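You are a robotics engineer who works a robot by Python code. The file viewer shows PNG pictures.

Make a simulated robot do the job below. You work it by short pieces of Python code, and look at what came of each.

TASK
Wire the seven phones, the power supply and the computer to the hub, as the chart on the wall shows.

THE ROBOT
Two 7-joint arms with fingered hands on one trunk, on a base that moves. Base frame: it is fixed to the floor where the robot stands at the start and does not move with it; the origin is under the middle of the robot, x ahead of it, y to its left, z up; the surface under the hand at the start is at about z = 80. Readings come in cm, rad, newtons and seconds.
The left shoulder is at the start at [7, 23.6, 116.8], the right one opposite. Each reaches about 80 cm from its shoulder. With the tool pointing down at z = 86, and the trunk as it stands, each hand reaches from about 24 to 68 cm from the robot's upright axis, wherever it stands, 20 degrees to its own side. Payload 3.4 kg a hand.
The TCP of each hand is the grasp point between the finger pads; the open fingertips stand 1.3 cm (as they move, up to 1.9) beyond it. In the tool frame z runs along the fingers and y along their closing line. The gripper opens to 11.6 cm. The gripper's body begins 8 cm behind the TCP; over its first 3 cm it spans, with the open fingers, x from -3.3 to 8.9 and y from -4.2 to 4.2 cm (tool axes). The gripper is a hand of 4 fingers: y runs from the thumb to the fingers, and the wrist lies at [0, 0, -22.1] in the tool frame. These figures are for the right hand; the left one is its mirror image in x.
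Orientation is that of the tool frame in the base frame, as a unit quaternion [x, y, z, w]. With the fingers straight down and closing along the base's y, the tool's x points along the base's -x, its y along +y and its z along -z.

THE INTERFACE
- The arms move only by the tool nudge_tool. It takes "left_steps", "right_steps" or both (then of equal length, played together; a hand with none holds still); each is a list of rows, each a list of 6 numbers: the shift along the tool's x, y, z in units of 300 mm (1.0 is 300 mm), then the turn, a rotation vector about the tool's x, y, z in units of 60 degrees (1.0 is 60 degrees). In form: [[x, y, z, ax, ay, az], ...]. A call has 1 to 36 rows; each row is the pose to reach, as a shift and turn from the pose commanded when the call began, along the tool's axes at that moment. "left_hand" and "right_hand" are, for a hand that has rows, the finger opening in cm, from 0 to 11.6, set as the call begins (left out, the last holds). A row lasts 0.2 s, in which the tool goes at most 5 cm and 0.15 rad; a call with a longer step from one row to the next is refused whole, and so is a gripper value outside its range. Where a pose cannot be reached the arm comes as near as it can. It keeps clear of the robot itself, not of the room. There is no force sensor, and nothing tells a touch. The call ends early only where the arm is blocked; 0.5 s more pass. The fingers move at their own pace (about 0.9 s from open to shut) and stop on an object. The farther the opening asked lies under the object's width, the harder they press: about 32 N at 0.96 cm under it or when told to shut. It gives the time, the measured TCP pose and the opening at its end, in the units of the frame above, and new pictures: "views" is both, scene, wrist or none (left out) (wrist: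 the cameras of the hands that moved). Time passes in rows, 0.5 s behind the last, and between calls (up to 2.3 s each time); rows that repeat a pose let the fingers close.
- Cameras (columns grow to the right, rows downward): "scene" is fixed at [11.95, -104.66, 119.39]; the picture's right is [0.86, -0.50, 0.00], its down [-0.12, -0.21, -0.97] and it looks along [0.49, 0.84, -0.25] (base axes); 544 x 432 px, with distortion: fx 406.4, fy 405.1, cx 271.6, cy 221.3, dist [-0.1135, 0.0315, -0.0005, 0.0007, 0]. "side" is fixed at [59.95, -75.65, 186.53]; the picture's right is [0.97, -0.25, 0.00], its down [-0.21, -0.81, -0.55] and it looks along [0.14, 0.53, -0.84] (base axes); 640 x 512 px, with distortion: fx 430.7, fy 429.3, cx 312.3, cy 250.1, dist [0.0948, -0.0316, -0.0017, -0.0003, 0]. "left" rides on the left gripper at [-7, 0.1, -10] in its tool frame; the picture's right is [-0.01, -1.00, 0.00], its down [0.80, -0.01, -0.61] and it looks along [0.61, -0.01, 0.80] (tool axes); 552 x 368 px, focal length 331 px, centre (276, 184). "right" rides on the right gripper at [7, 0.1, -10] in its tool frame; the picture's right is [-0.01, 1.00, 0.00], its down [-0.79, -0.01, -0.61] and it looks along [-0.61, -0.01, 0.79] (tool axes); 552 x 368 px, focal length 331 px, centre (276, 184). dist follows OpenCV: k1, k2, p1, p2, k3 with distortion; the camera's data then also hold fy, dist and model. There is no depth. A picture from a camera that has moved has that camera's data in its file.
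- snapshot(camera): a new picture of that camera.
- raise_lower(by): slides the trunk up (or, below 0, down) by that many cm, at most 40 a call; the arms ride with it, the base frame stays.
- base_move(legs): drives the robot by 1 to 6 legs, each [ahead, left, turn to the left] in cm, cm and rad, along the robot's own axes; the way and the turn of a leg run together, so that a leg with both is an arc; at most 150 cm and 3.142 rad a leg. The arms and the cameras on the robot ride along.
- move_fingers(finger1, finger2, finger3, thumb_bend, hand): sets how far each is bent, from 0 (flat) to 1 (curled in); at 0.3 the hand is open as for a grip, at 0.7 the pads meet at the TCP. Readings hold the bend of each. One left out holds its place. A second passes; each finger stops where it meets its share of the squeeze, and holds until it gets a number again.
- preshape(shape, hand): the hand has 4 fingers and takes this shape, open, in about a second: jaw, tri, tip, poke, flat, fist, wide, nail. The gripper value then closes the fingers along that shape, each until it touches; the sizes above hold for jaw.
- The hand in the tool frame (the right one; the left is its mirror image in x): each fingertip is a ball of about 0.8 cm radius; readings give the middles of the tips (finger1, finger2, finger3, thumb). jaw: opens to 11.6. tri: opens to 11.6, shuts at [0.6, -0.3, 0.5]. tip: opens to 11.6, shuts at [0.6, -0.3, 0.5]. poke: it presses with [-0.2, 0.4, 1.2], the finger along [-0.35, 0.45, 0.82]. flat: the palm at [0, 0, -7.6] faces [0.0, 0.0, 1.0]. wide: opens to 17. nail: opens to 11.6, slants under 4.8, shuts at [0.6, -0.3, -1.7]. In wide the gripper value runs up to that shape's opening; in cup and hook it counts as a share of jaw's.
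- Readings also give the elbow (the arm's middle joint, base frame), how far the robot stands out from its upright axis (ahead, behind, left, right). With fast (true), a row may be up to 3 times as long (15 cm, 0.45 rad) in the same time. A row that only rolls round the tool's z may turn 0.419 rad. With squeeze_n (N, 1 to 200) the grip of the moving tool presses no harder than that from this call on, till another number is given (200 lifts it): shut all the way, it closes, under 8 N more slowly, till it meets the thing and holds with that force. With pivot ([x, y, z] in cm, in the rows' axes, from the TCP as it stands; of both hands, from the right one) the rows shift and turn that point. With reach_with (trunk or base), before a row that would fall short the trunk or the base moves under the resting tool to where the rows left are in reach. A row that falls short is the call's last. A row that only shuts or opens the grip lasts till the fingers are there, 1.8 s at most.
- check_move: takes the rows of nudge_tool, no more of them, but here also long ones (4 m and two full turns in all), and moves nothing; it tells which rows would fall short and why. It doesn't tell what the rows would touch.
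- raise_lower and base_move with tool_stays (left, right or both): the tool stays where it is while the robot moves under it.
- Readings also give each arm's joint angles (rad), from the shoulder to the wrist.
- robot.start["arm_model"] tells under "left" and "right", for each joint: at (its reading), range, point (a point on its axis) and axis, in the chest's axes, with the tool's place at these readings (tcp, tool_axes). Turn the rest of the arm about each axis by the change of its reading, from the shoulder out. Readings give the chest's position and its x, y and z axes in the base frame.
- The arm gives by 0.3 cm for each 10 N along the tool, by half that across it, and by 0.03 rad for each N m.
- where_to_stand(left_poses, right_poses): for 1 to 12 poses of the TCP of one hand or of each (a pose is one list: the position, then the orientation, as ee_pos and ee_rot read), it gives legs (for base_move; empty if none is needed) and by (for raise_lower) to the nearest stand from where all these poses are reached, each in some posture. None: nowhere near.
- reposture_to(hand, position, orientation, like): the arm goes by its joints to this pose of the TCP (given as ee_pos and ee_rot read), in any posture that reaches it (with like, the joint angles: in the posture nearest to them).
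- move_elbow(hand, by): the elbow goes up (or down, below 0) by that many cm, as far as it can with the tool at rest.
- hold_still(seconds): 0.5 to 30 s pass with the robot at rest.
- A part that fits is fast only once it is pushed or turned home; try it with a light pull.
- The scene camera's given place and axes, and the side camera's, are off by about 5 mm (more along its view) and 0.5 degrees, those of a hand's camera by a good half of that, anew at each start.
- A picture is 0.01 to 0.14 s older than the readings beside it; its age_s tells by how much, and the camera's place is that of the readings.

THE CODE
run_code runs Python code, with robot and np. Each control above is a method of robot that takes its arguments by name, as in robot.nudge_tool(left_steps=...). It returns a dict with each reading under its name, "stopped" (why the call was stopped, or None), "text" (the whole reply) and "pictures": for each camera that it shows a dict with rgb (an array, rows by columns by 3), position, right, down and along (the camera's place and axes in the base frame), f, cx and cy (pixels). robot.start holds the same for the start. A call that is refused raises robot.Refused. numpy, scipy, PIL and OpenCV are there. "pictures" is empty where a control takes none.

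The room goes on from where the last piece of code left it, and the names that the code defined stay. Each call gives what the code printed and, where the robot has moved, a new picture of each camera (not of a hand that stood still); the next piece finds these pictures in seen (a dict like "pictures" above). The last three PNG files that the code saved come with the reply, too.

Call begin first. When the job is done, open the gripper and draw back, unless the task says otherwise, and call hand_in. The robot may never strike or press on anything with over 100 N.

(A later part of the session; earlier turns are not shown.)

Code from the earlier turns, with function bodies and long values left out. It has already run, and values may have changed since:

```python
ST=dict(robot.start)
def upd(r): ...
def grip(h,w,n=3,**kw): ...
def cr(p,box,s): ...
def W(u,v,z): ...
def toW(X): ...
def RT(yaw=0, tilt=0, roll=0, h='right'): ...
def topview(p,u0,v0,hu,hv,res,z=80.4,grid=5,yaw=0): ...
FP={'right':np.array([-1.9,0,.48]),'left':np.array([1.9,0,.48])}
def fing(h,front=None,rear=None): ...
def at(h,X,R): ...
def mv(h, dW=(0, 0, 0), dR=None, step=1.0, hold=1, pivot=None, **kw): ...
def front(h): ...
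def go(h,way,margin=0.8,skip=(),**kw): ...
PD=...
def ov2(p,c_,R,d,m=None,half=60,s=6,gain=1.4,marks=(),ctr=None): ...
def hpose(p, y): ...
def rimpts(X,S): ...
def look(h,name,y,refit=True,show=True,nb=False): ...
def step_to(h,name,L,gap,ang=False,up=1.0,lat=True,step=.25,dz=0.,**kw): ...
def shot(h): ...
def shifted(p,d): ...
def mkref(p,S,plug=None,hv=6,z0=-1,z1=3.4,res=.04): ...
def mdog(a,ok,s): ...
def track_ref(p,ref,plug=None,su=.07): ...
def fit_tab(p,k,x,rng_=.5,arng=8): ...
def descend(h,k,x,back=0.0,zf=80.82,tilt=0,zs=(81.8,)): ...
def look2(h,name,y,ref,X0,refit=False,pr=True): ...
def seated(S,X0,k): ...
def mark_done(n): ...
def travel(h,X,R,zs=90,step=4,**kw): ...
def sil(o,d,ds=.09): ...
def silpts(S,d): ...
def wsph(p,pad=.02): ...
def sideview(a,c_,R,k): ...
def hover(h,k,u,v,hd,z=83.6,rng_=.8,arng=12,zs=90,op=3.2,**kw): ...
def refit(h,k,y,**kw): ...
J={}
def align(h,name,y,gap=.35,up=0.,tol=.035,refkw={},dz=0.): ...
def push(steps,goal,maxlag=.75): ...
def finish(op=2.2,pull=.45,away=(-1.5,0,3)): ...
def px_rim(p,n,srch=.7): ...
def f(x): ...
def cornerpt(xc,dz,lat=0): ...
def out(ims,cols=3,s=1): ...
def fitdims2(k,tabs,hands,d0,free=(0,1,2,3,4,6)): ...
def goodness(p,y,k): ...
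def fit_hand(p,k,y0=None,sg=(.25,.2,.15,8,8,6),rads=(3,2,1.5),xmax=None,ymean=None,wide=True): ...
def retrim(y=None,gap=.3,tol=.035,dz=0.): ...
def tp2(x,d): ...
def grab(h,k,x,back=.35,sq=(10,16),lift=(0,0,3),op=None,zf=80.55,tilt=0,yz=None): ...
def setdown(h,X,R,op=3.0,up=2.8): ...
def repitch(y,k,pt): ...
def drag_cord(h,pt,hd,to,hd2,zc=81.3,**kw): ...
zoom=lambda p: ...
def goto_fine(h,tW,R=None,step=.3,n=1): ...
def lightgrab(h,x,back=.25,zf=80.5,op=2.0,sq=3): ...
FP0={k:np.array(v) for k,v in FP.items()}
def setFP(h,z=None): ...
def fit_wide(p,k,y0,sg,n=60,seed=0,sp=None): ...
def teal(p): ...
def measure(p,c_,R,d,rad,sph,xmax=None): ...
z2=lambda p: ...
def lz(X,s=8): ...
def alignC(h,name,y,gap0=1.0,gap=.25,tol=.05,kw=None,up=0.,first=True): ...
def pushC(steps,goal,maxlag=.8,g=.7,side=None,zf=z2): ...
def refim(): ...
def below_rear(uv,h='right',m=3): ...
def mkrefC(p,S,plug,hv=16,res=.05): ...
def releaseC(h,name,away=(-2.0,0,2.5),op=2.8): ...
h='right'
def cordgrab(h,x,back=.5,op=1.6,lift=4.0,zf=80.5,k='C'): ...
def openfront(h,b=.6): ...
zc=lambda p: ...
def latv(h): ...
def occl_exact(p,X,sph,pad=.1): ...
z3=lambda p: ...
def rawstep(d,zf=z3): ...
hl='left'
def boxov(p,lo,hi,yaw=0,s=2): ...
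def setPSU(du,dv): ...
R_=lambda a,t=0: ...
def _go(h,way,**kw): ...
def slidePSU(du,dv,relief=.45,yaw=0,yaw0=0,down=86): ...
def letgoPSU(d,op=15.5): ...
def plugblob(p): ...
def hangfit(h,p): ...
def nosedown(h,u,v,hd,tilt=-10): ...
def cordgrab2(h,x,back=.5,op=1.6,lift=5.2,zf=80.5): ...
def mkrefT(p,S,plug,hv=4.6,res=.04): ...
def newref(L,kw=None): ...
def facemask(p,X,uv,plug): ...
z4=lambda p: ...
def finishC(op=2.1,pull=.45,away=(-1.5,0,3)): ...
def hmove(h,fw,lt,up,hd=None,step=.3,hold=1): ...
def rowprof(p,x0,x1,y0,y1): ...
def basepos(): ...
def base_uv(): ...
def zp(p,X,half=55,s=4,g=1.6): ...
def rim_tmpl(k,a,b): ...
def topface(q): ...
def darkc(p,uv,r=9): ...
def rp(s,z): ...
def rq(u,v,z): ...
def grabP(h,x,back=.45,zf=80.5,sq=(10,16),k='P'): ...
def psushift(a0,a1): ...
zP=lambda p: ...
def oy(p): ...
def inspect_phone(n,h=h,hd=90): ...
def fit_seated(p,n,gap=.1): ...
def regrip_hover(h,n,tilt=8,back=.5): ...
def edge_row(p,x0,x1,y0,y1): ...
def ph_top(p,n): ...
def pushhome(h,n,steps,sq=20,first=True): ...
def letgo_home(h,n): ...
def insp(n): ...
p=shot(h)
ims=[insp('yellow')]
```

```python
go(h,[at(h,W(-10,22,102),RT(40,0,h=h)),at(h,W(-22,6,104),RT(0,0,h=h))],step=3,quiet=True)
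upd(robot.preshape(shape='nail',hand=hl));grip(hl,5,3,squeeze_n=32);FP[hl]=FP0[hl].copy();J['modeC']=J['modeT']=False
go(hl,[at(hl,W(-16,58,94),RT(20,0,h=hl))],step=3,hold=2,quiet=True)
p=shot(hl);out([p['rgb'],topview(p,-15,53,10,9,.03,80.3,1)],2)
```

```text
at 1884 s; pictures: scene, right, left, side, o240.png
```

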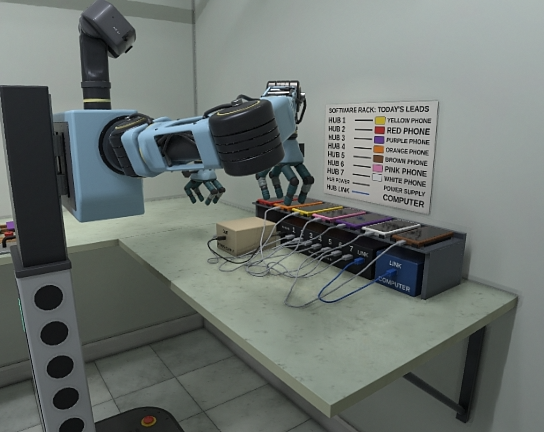

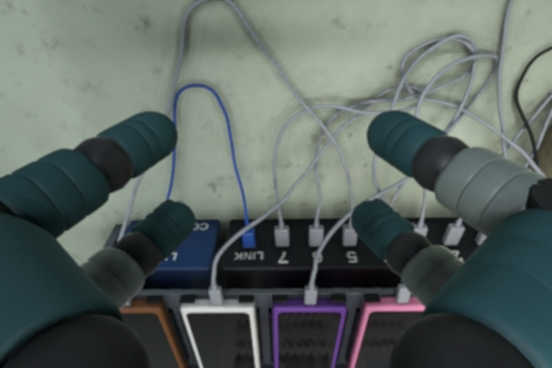

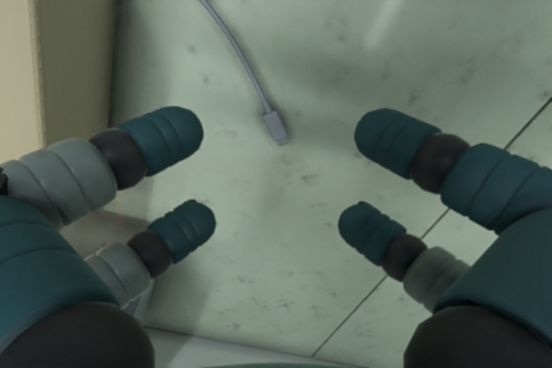

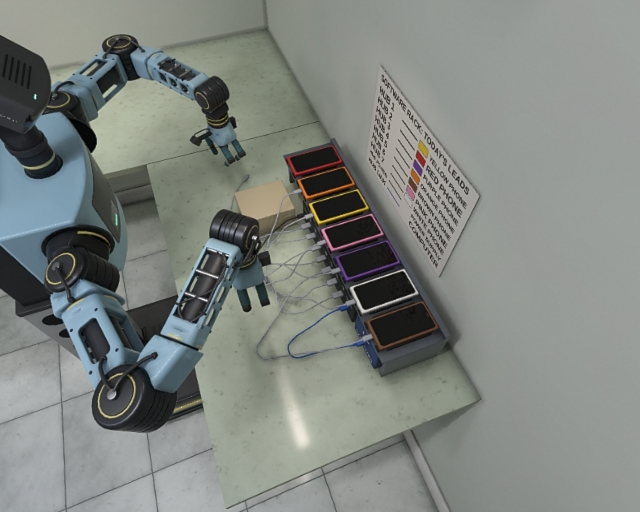

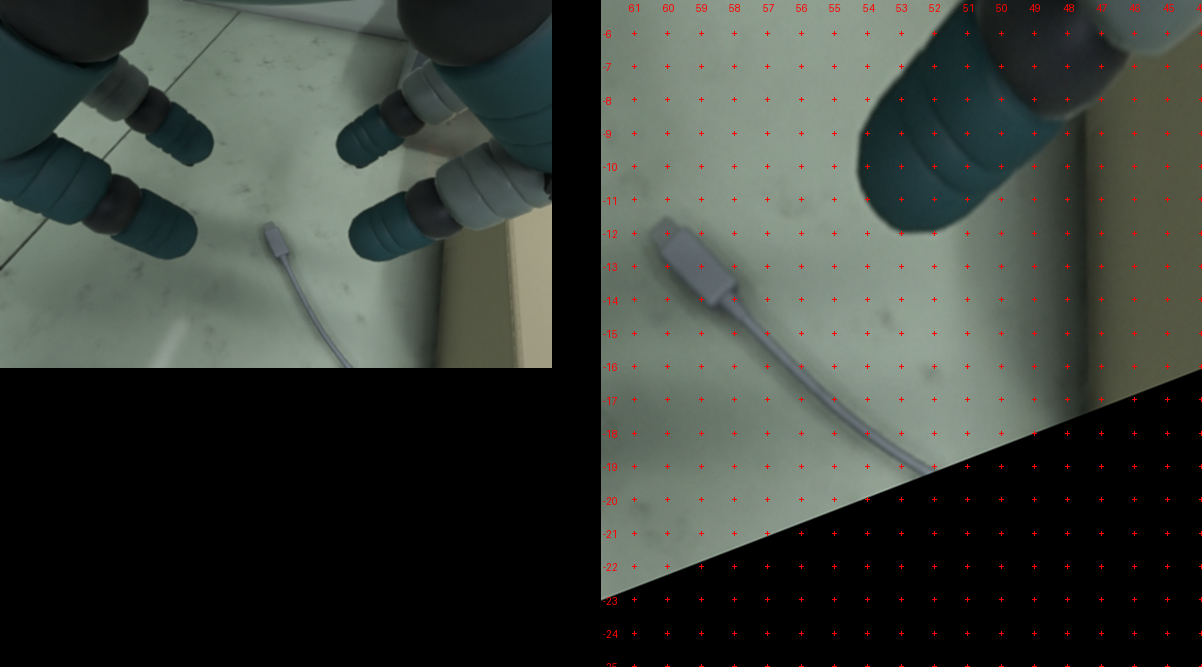

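```python
import inspect
p=shot(hl);print(front(hl))
s1=robot.snapshot(camera='side')['pictures']['side'];s2=robot.snapshot(camera='scene')['pictures']['scene']
out([p['rgb'],topview(p,-13,59,6,6,.03,80.4,2)],2)
out([s1['rgb'],s2['rgb']],2,1.4)
```

```text
[-15.868  58.1    94.079]
at 1884 s; pictures: o241.png, o242.png
```

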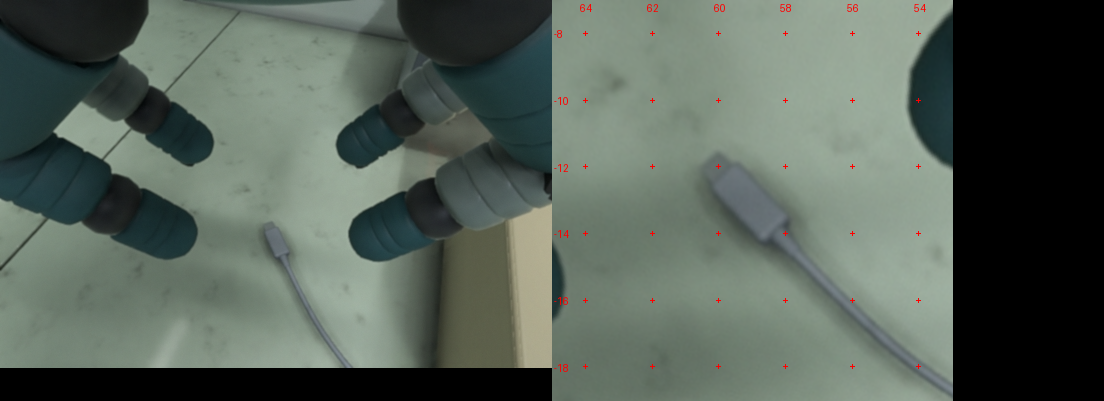

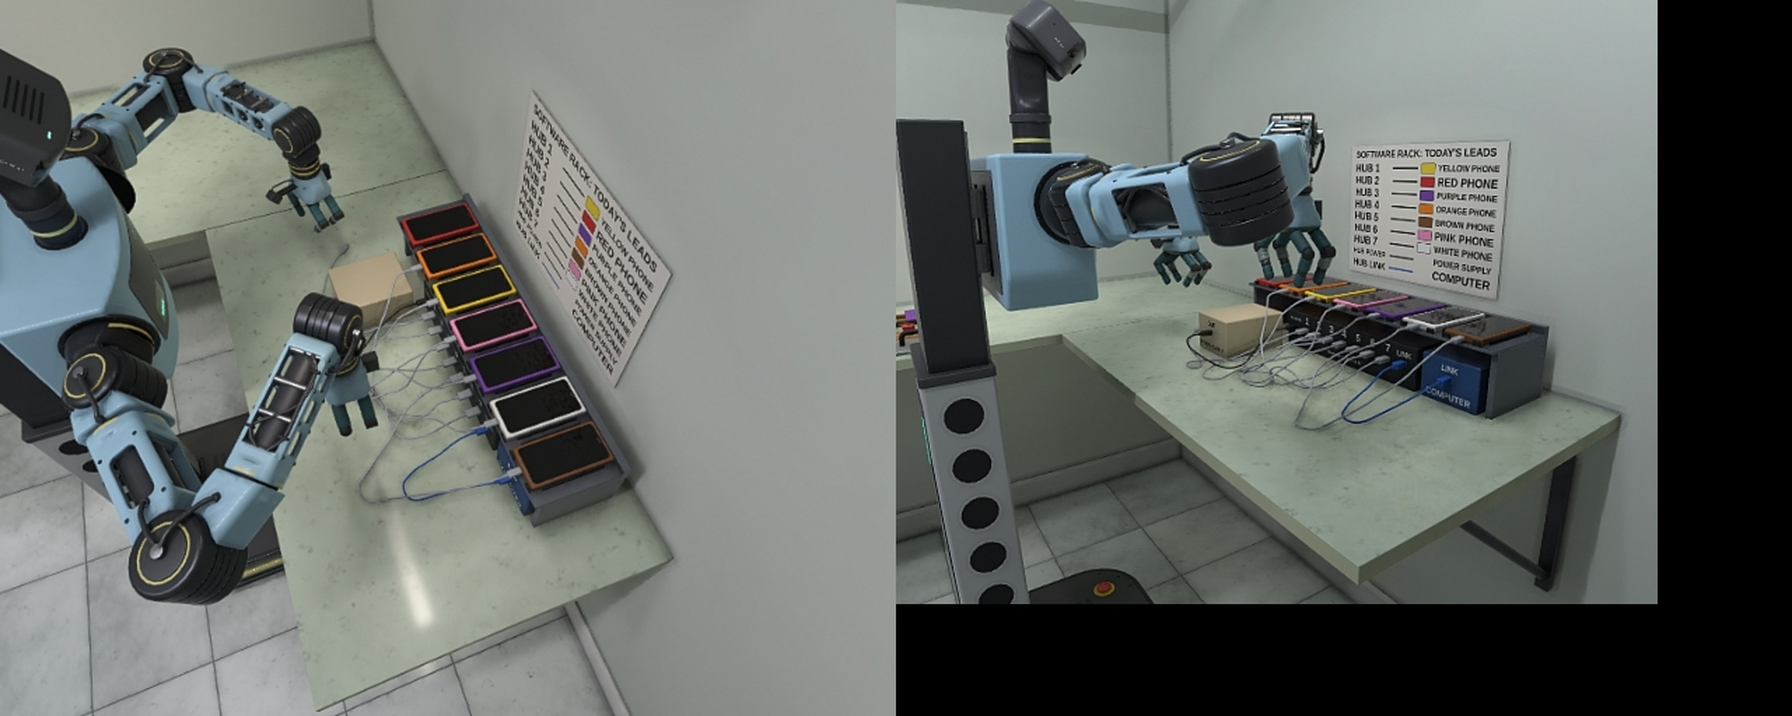

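```python
x,p,im=hover(hl,'C',-13.05,59.15,39,z=83.6,rng_=.4,arng=5,zs=86,op=1.8)
out([im,p['rgb']],2)
```

```text
hover [-13.14  59.08  42.92] 0.43 104
at 1887 s; pictures: scene, left, side, o243.png
```

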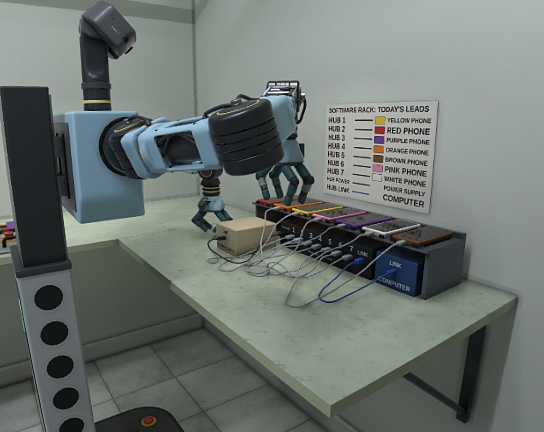

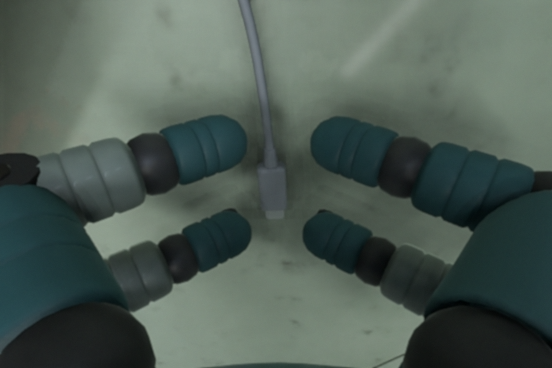

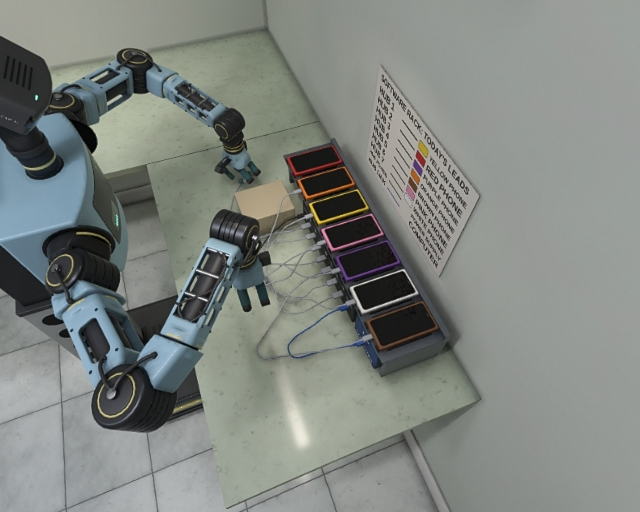

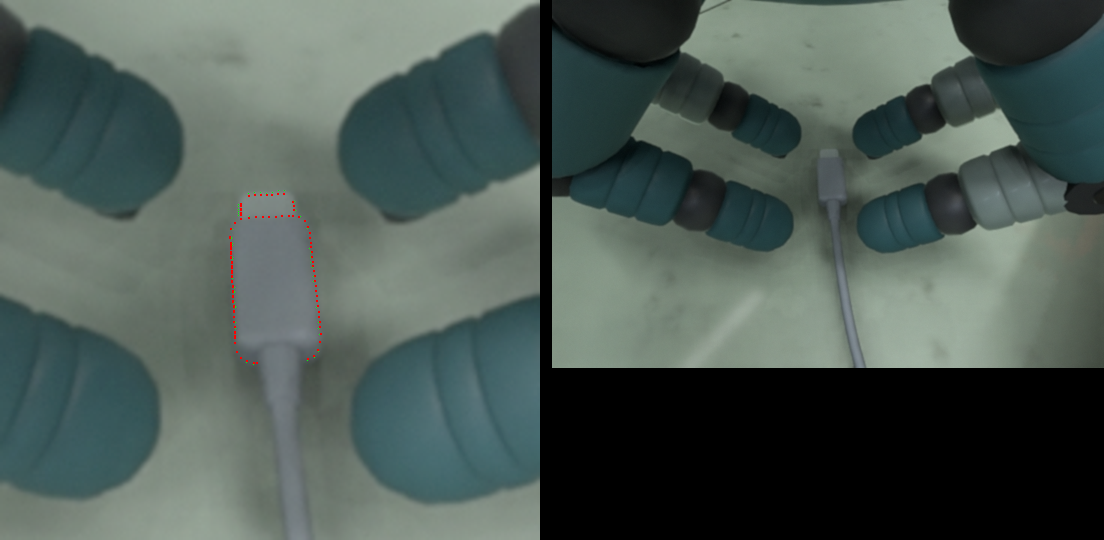

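```python
ims=cordgrab2(hl,x,back=.47,op=1.9,lift=1.6,zf=80.45)
grip(hl,0,3,squeeze_n=16);print(ST[hl+'_fingertips'])
p=shot(hl);ims.append(cr(p,(206,90,346,260),2.54));out(ims,4)
```

```text
[[-1.84, 0.66, -1.79], [1.87, 1.08, -1.78], [1.91, -1.08, -1.96], [-1.95, -0.46, -1.79]]
[[-1.9, 0.71, -1.75], [1.96, 1.03, -1.92], [1.88, -0.97, -1.8], [-1.94, -0.48, -1.62]]
[[-1.9, 0.71, -1.75], [1.89, 0.9, -1.93], [1.88, -0.97, -1.8], [-1.94, -0.48, -1.62]]
at 1895 s; pictures: scene, left, side, o244.png
```

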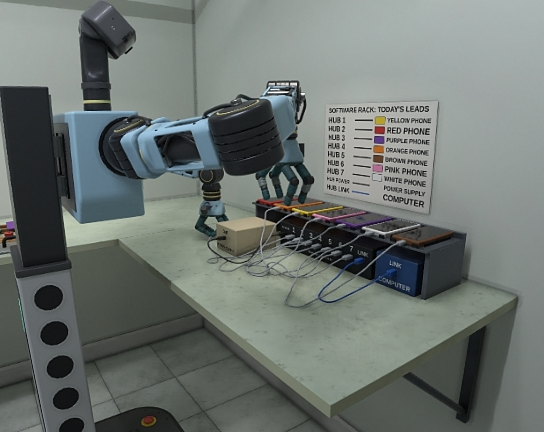

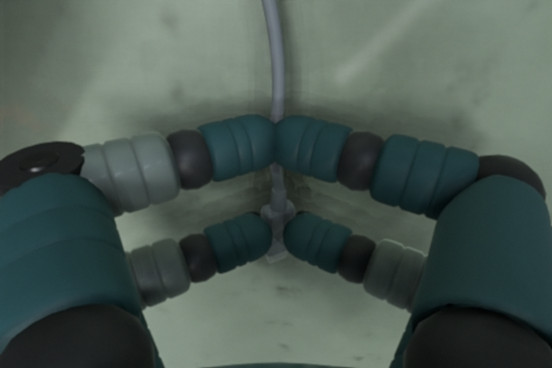

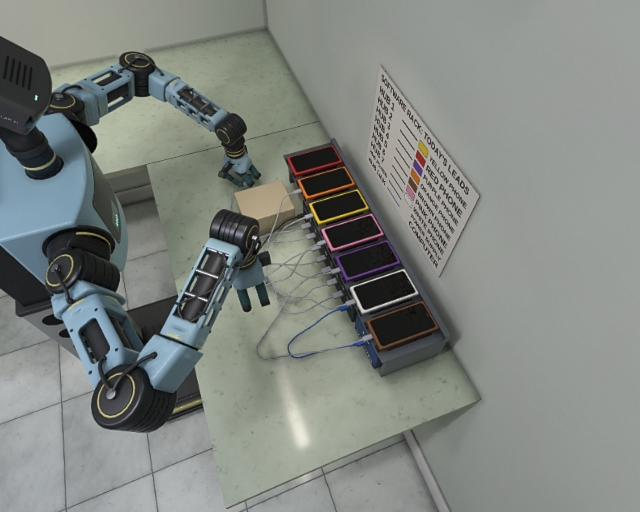

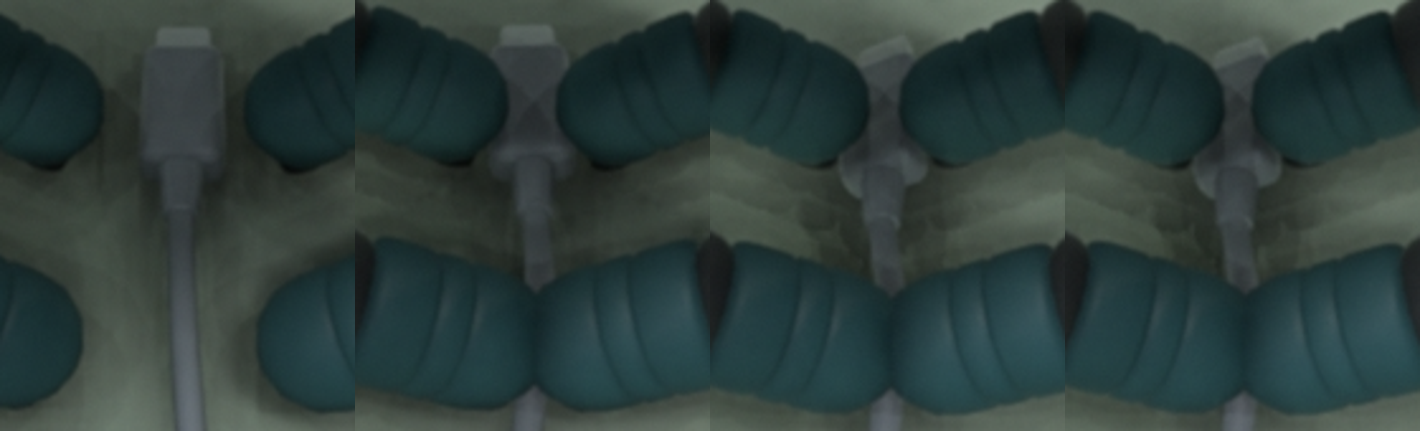

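```python
mv(hl,(0,0,-1.3),step=.7,hold=1);grip(hl,1.9,4,squeeze_n=32);mv(hl,(0,0,2.9),step=.8,hold=2)
p=shot(hl);x,m,s=fit_tab(p,'C',x,.5,10);print(x,s,len(m[0]))
out([ov2(p,*tp2(x,PD['C']),PD['C'],m,90,3),p['rgb']],2)
```

```text
[-13.426  59.502  52.44 ] 0.40325625036279555 79
at 1899 s; pictures: scene, left, side, o245.png
```

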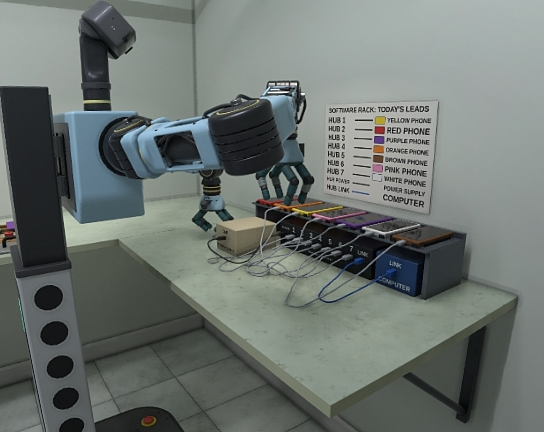

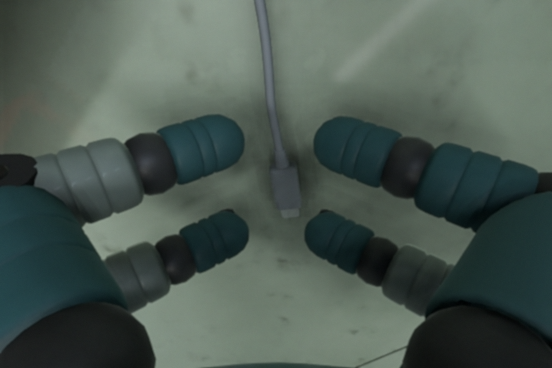

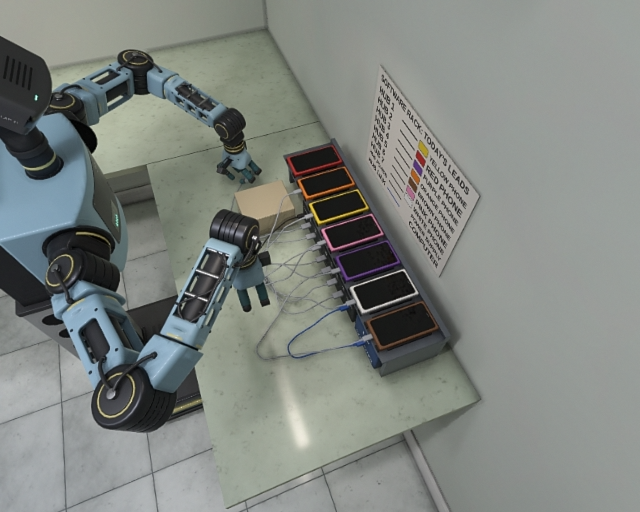

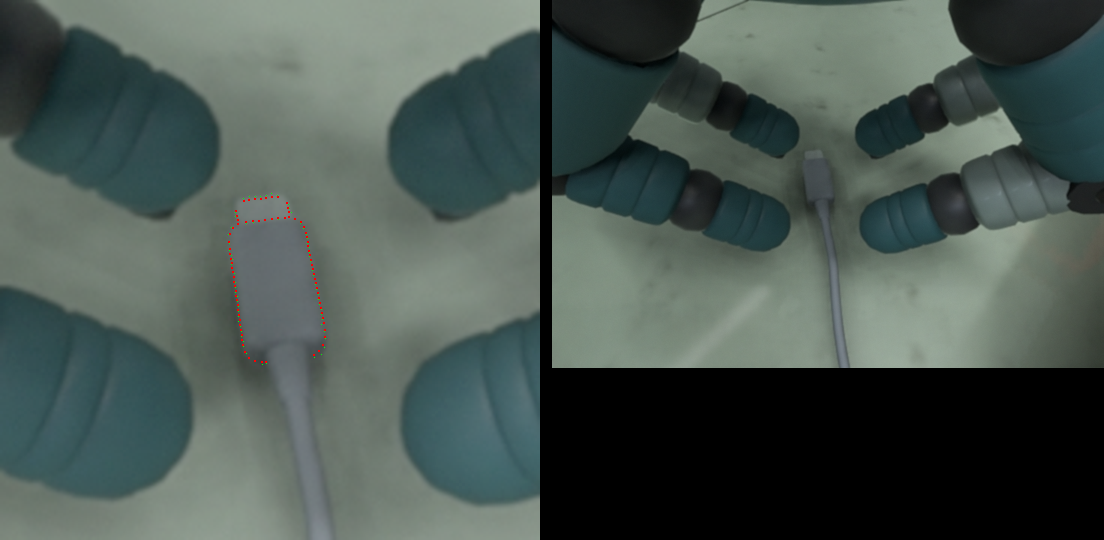

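```python
x,m,s=fit_tab(p,'C',x,.3,4);print(x,s,len(m[0]))
ims=cordgrab2(hl,x,back=.45,op=1.9,lift=.6,zf=80.33)
mv(hl,(0,0,1.0),step=.4,hold=0);print(ST[hl+'_fingertips'])
p=shot(hl);ims.append(cr(p,(206,90,346,260),2.54));out(ims,4)
```

```text
[-13.426  59.503  52.483] 0.39558900033279554 79
[[-1.86, 0.69, -1.74], [1.84, 1.12, -1.97], [1.92, -1.15, -1.91], [-1.87, -0.55, -1.81]]
[[-1.94, 0.76, -1.64], [1.91, 1.25, -1.78], [1.86, -1.13, -1.85], [-1.84, -0.52, -1.79]]
[[-1.96, 0.76, -1.71], [1.89, 0.86, -2.04], [1.91, -1.05, -1.72], [-1.84, -0.52, -1.79]]
at 1907 s; pictures: scene, left, side, o246.png
```

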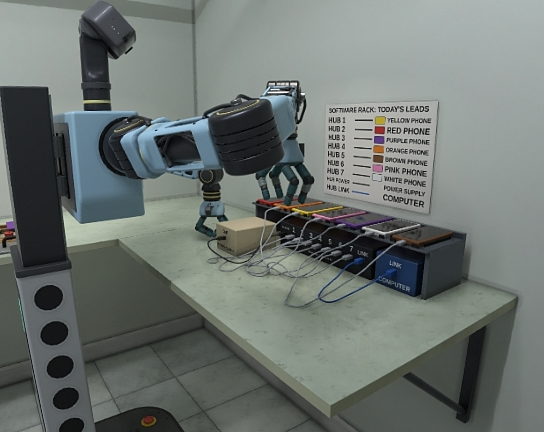

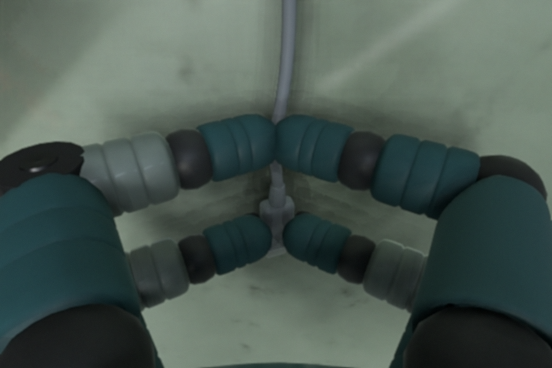

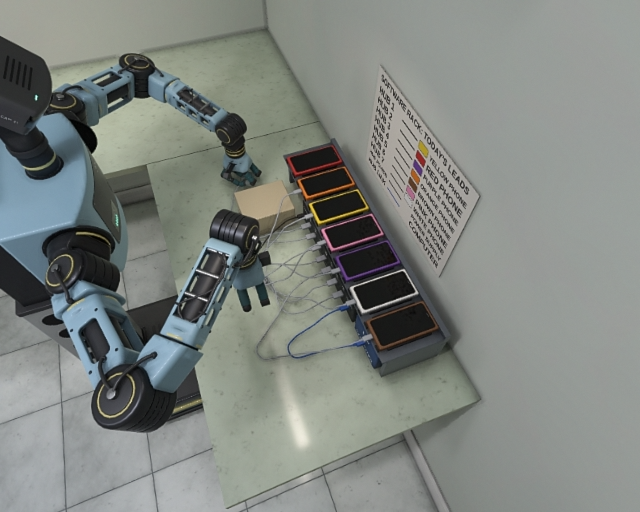

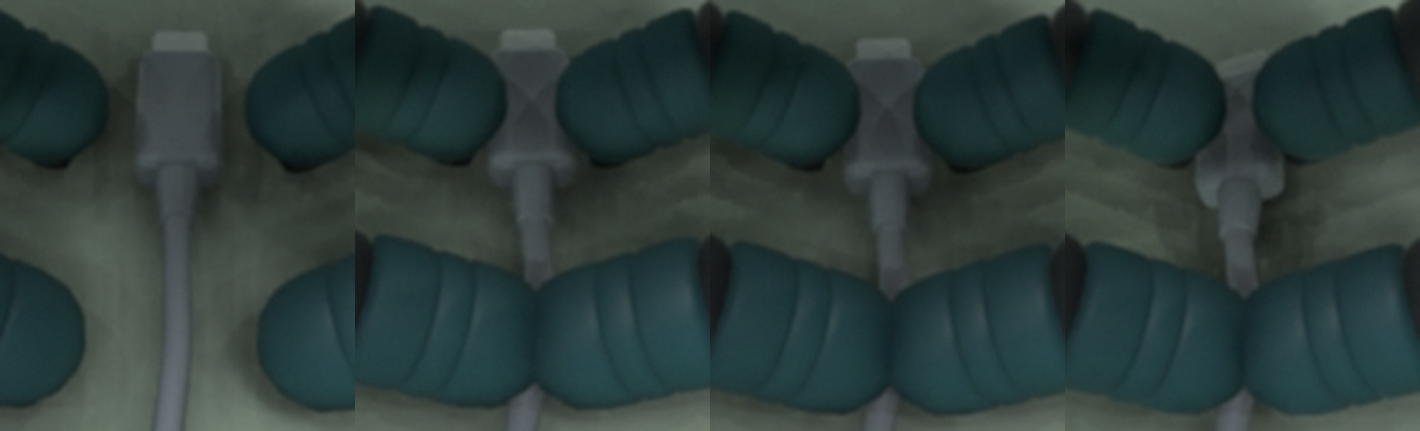

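```python
mv(hl,(0,0,3.6),step=.8,hold=1);p=shot(hl);ims=[zc(p)]
openfront(hl);p=shot(hl);ims.append(zc(p));print(hangfit(hl,p),front(hl));out(ims+[p['rgb']],3)
```

```text
[[-1.96, 0.76, -1.71], [1.9, 2.19, 0.33], [1.93, -2.15, 0.5], [-1.84, -0.52, -1.79]]
 blob {'top': 170.0, 'bot': 198.0, 'cx': 286.8, 'cy': 184.3, 'wmax': 32.0} lat -0.54 up -0.66
(np.float64(-0.5389191901696004), np.float64(-0.6559128885858728)) [-13.806  59.153  83.6  ]
at 1913 s; pictures: scene, left, side, o247.png
```

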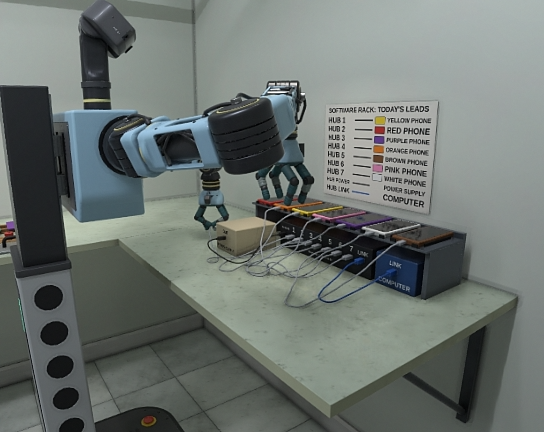

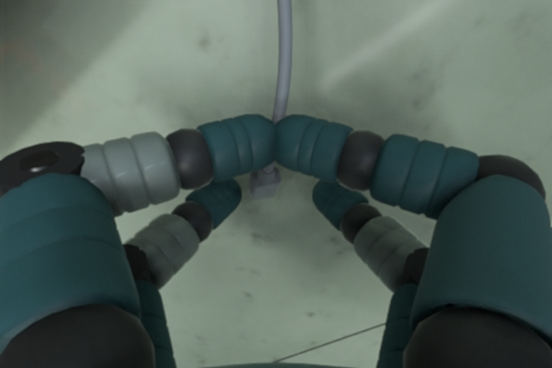

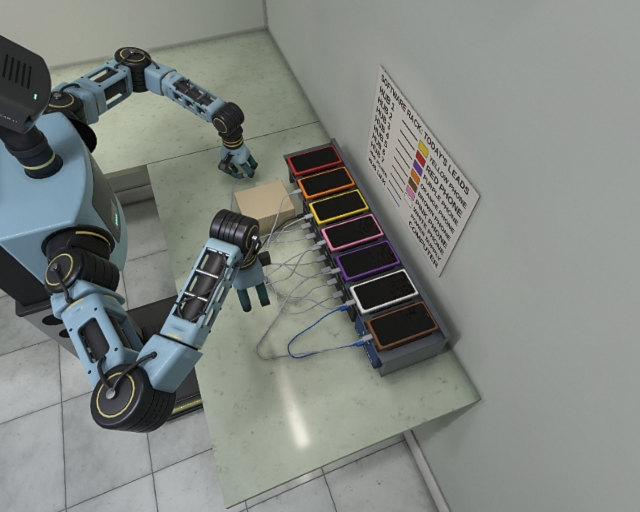

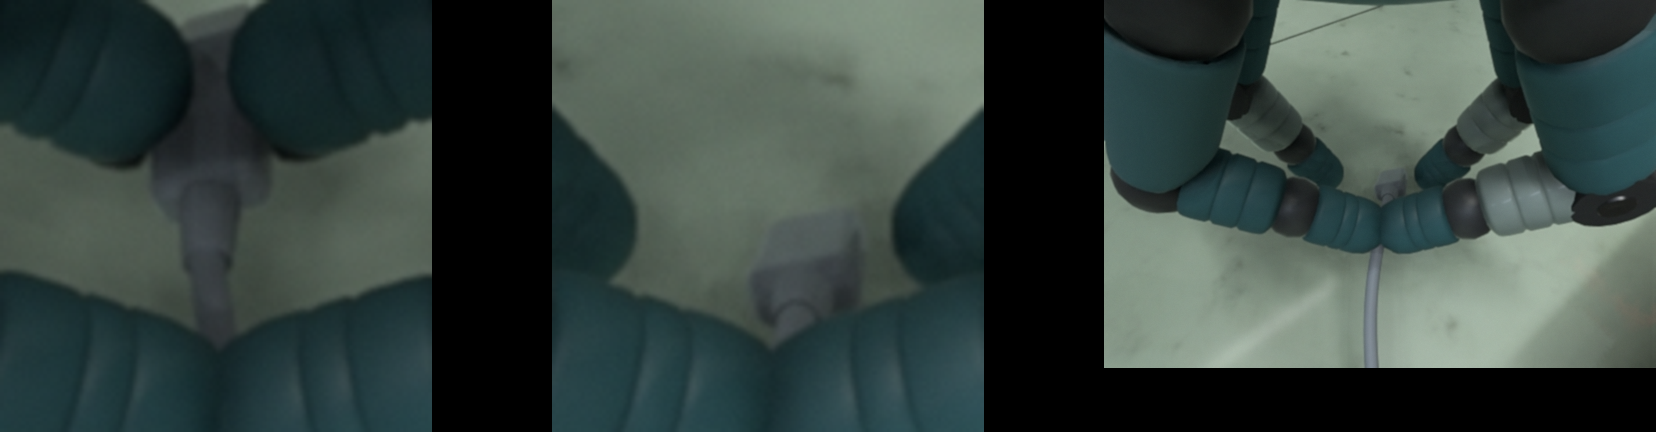

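```python
hd=52.5;a=np.radians(hd);f=np.array([np.cos(a),np.sin(a)]);u,v=-13.8,59.15;ims=[]
for back,z,st in((0,83.2,1.5),(.35,82.0,.6),(.6,81.5,.4)):
    go(hl,[at(hl,W(u-back*f[0],v-back*f[1],z),RT(hd,-18,h=hl))],step=st,hold=1,quiet=True,skip=('table',))
    p=shot(hl);ims.append(zc(p));r=hangfit(hl,p)
out(ims,3)
```

```text
blob {'top': 167.0, 'bot': 198.0, 'cx': 285.4, 'cy': 182.6, 'wmax': 32.0} lat -0.48 up -0.58
 blob {'top': 166.0, 'bot': 197.0, 'cx': 285.1, 'cy': 181.8, 'wmax': 33.0} lat -0.47 up -0.55
 blob {'top': 156.0, 'bot': 193.0, 'cx': 285.9, 'cy': 174.7, 'wmax': 33.0} lat -0.50 up -0.25
at 1916 s; pictures: scene, left, side, o248.png
```

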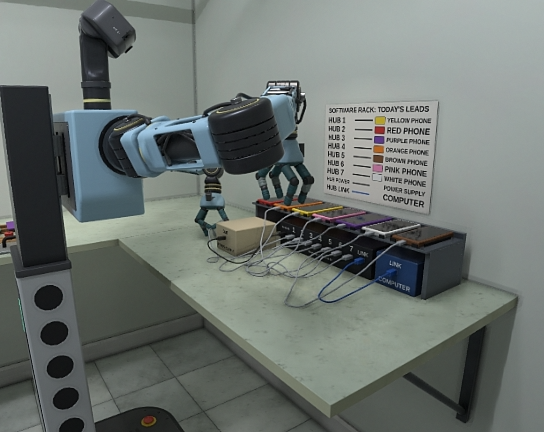

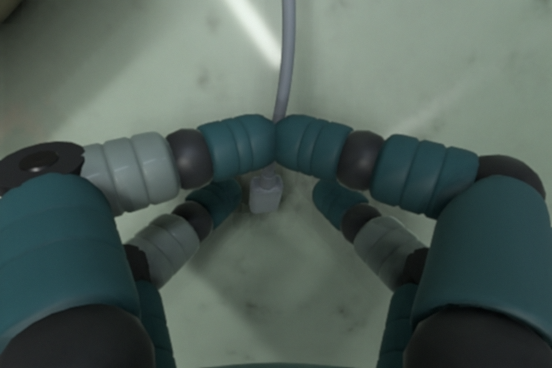

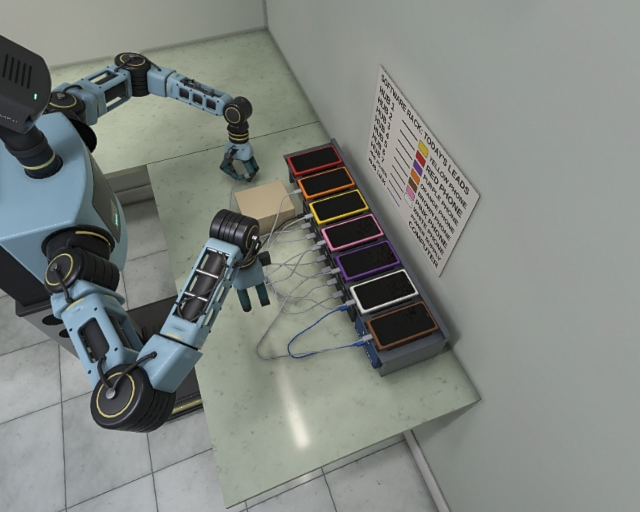

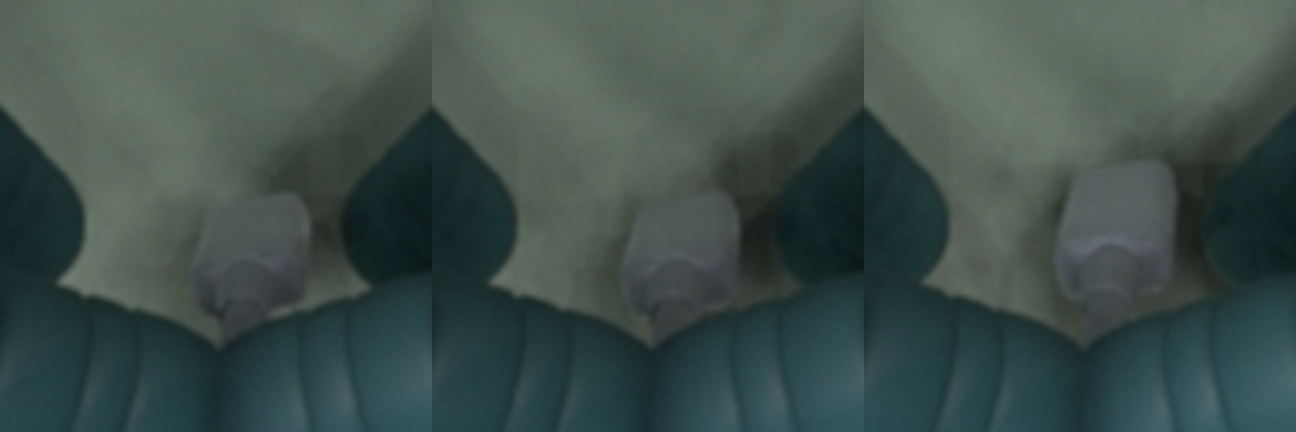

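```python
ims=[]
hmove(hl,-.15,-.35,-.1,hd=hd);p=shot(hl);ims.append(zc(p));r=hangfit(hl,p)
hmove(hl,-.1,-.25,0,hd=hd);p=shot(hl);ims.append(zc(p));r=hangfit(hl,p);print(front(hl))
out(ims,3)
```

```text
blob {'top': 154.0, 'bot': 191.0, 'cx': 280.9, 'cy': 172.8, 'wmax': 33.0} lat -0.29 up -0.16
 blob {'top': 154.0, 'bot': 191.0, 'cx': 277.9, 'cy': 172.7, 'wmax': 33.0} lat -0.16 up -0.16
[-13.81   58.178  81.283]
at 1918 s; pictures: scene, left, side, o249.png
```

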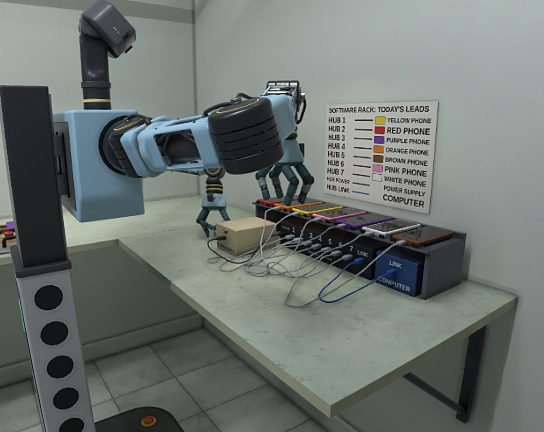

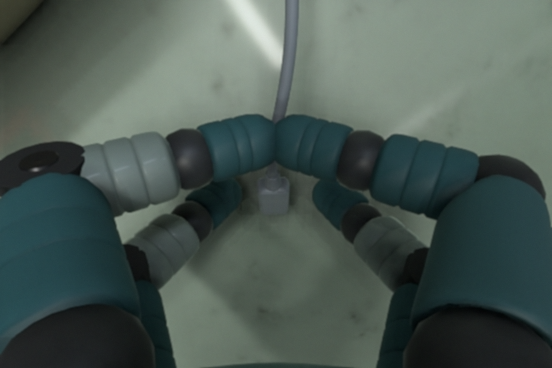

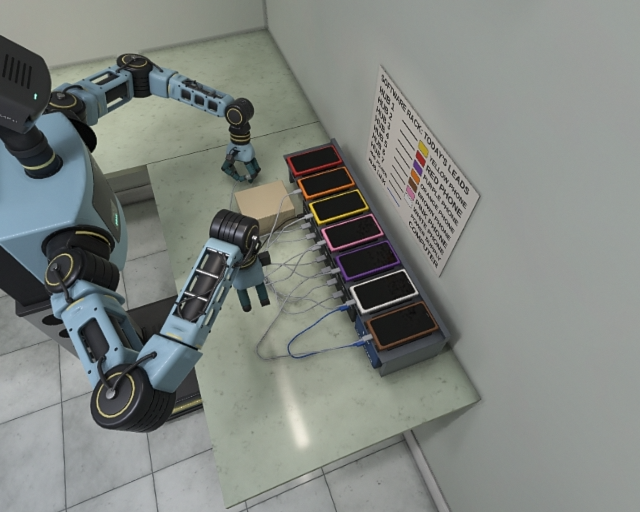

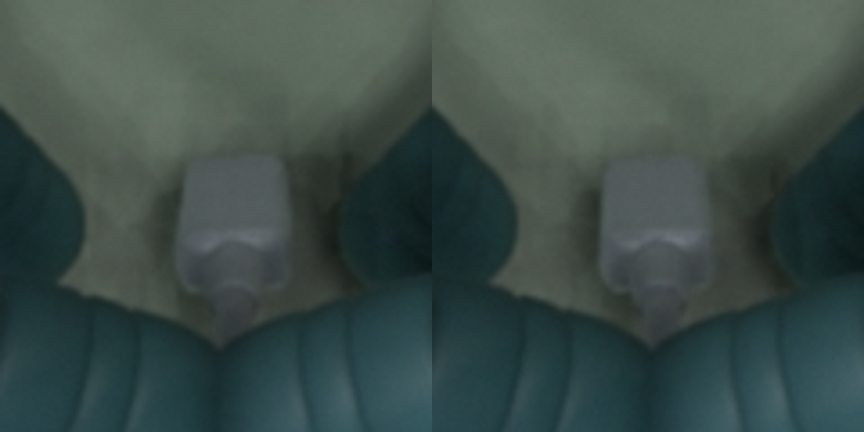

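```python
ims=[]
hmove(hl,-.3,-.2,.08,hd=hd);p=shot(hl);ims.append(zc(p));r=hangfit(hl,p);print(front(hl))
out(ims,3)
```

```text
blob {'top': 155.0, 'bot': 192.0, 'cx': 279.1, 'cy': 173.9, 'wmax': 33.0} lat -0.21 up -0.21
[-14.03   57.899  81.393]
at 1918 s; pictures: scene, left, side, o250.png
```

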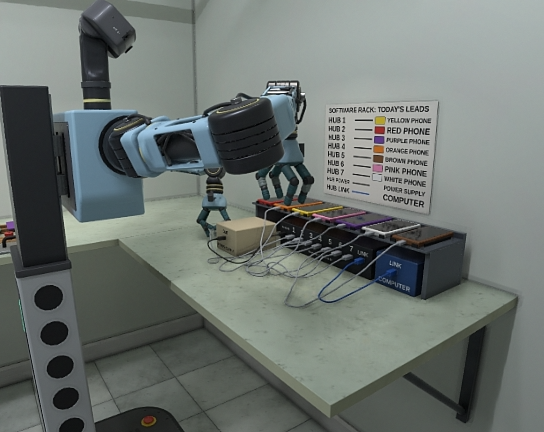

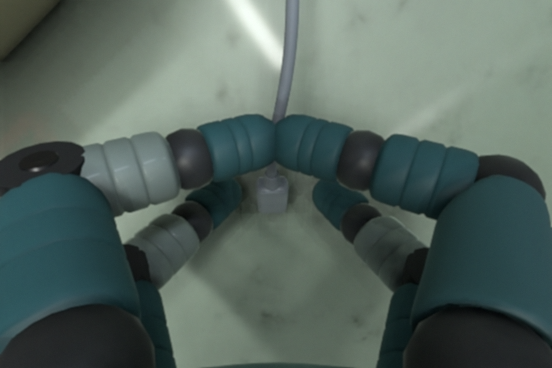

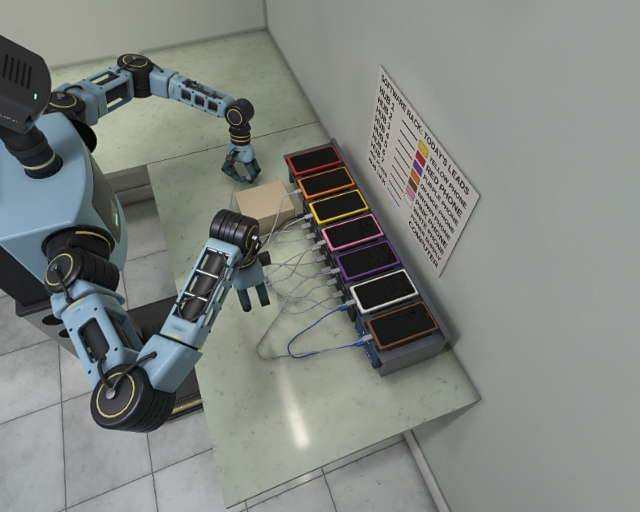

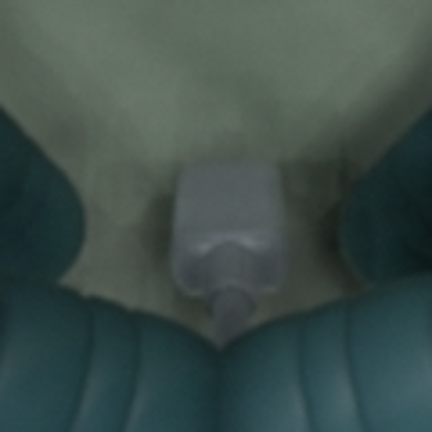

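```python
ims=[]
f0=front(hl);go(hl,[at(hl,W(f0[0]+.1*f[1],f0[1]-.1*f[0],81.37),RT(hd,-24,h=hl))],step=.4,hold=1,quiet=True,skip=('table',))
p=shot(hl);ims.append(zc(p));r=hangfit(hl,p);print(front(hl))
if r[1]>-.17:
    fing(hl,front=.85);print(ST[hl+'_fingertips']);p=shot(hl);ims.append(zc(p))
out(ims,3)
```

```text
blob {'top': 155.0, 'bot': 190.0, 'cx': 279.8, 'cy': 172.9, 'wmax': 33.0} lat -0.24 up -0.17
[-13.755  57.673  81.562]
[[-1.96, 0.76, -1.71], [1.93, 1.12, 0.25], [1.94, -1.05, 0.14], [-1.84, -0.52, -1.79]]
at 1920 s; pictures: scene, left, side, o251.png
```

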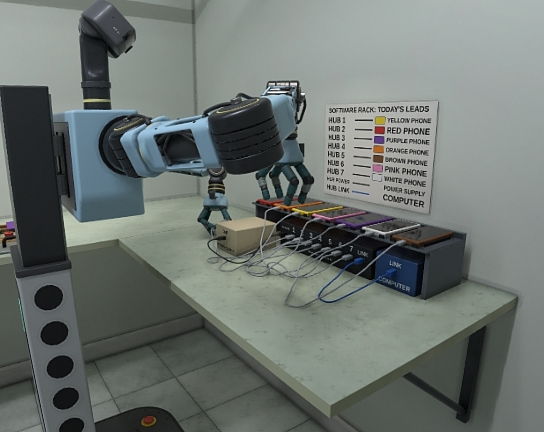

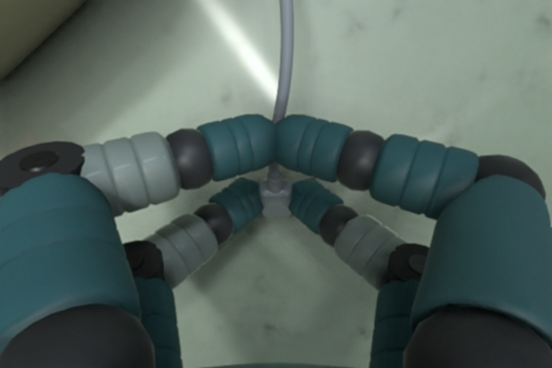

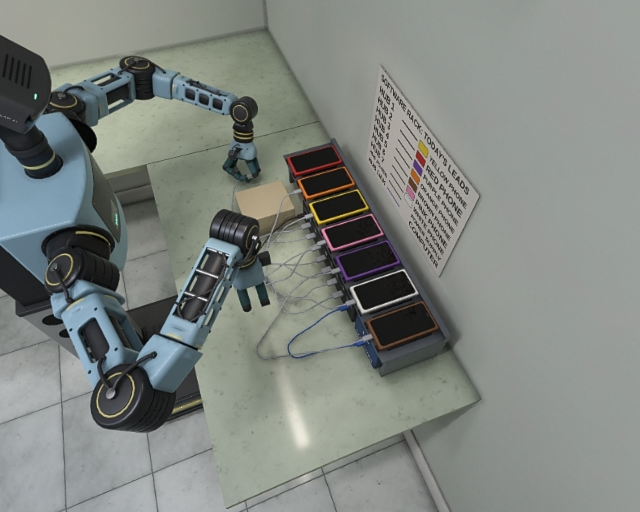

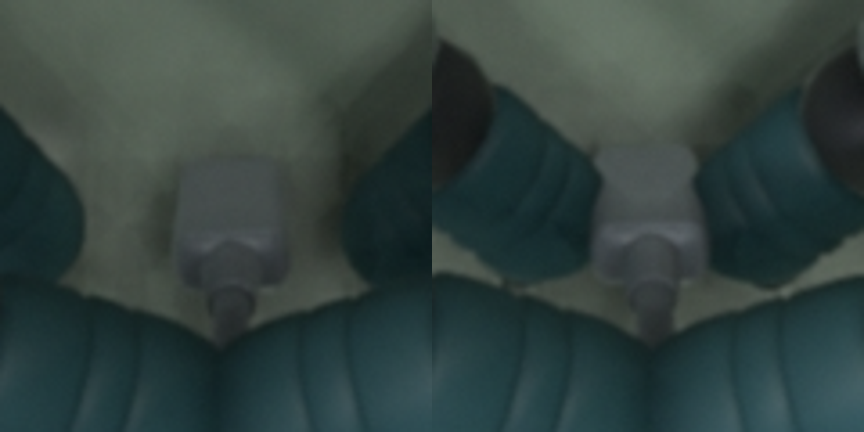

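```python
mv(hl,(0,0,4),step=.8,hold=1);print(ST[hl+'_fingertips']);setFP(hl)
p=shot(hl);(y,m,sd,rms),c=fit_wide(p,'C',[.2,0,0,0,26,0],(.25,.1,.15,5,6,5),n=40)
print(y.round(2),sd,rms,[ (round(a,2),b.round(2)) for a,b in c[:5]])
out([zc(p),ov2(p,*hpose(p,y),PD['C'],m,40,6)],2)
```

```text
[[-1.96, 0.76, -1.71], [1.93, 1.12, 0.25], [1.94, -1.05, 0.14], [-1.84, -0.52, -1.79]]
[ 0.06 -0.05  0.    0.9  26.1   2.23] [0.083 0.015 0.1   2.036 0.713 1.123] 0.26814304270170597 [(np.float64(57.12), array([ 0.08, -0.05, -0.02,  0.72, 25.92,  2.28])), (np.float64(55.55), array([ 0.06, -0.06, -0.  , -0.41, 25.96,  2.12])), (np.float64(55.5), array([ 0.07, -0.05, -0.02,  0.65, 25.85,  2.16])), (np.float64(55.39), array([ 0.07, -0.05, -0.02,  0.86, 25.91,  1.94])), (np.float64(55.2), array([ 0.07, -0.06, -0.02,  0.68, 25.99,  1.75]))]
at 1922 s; pictures: scene, left, side, o252.png
```

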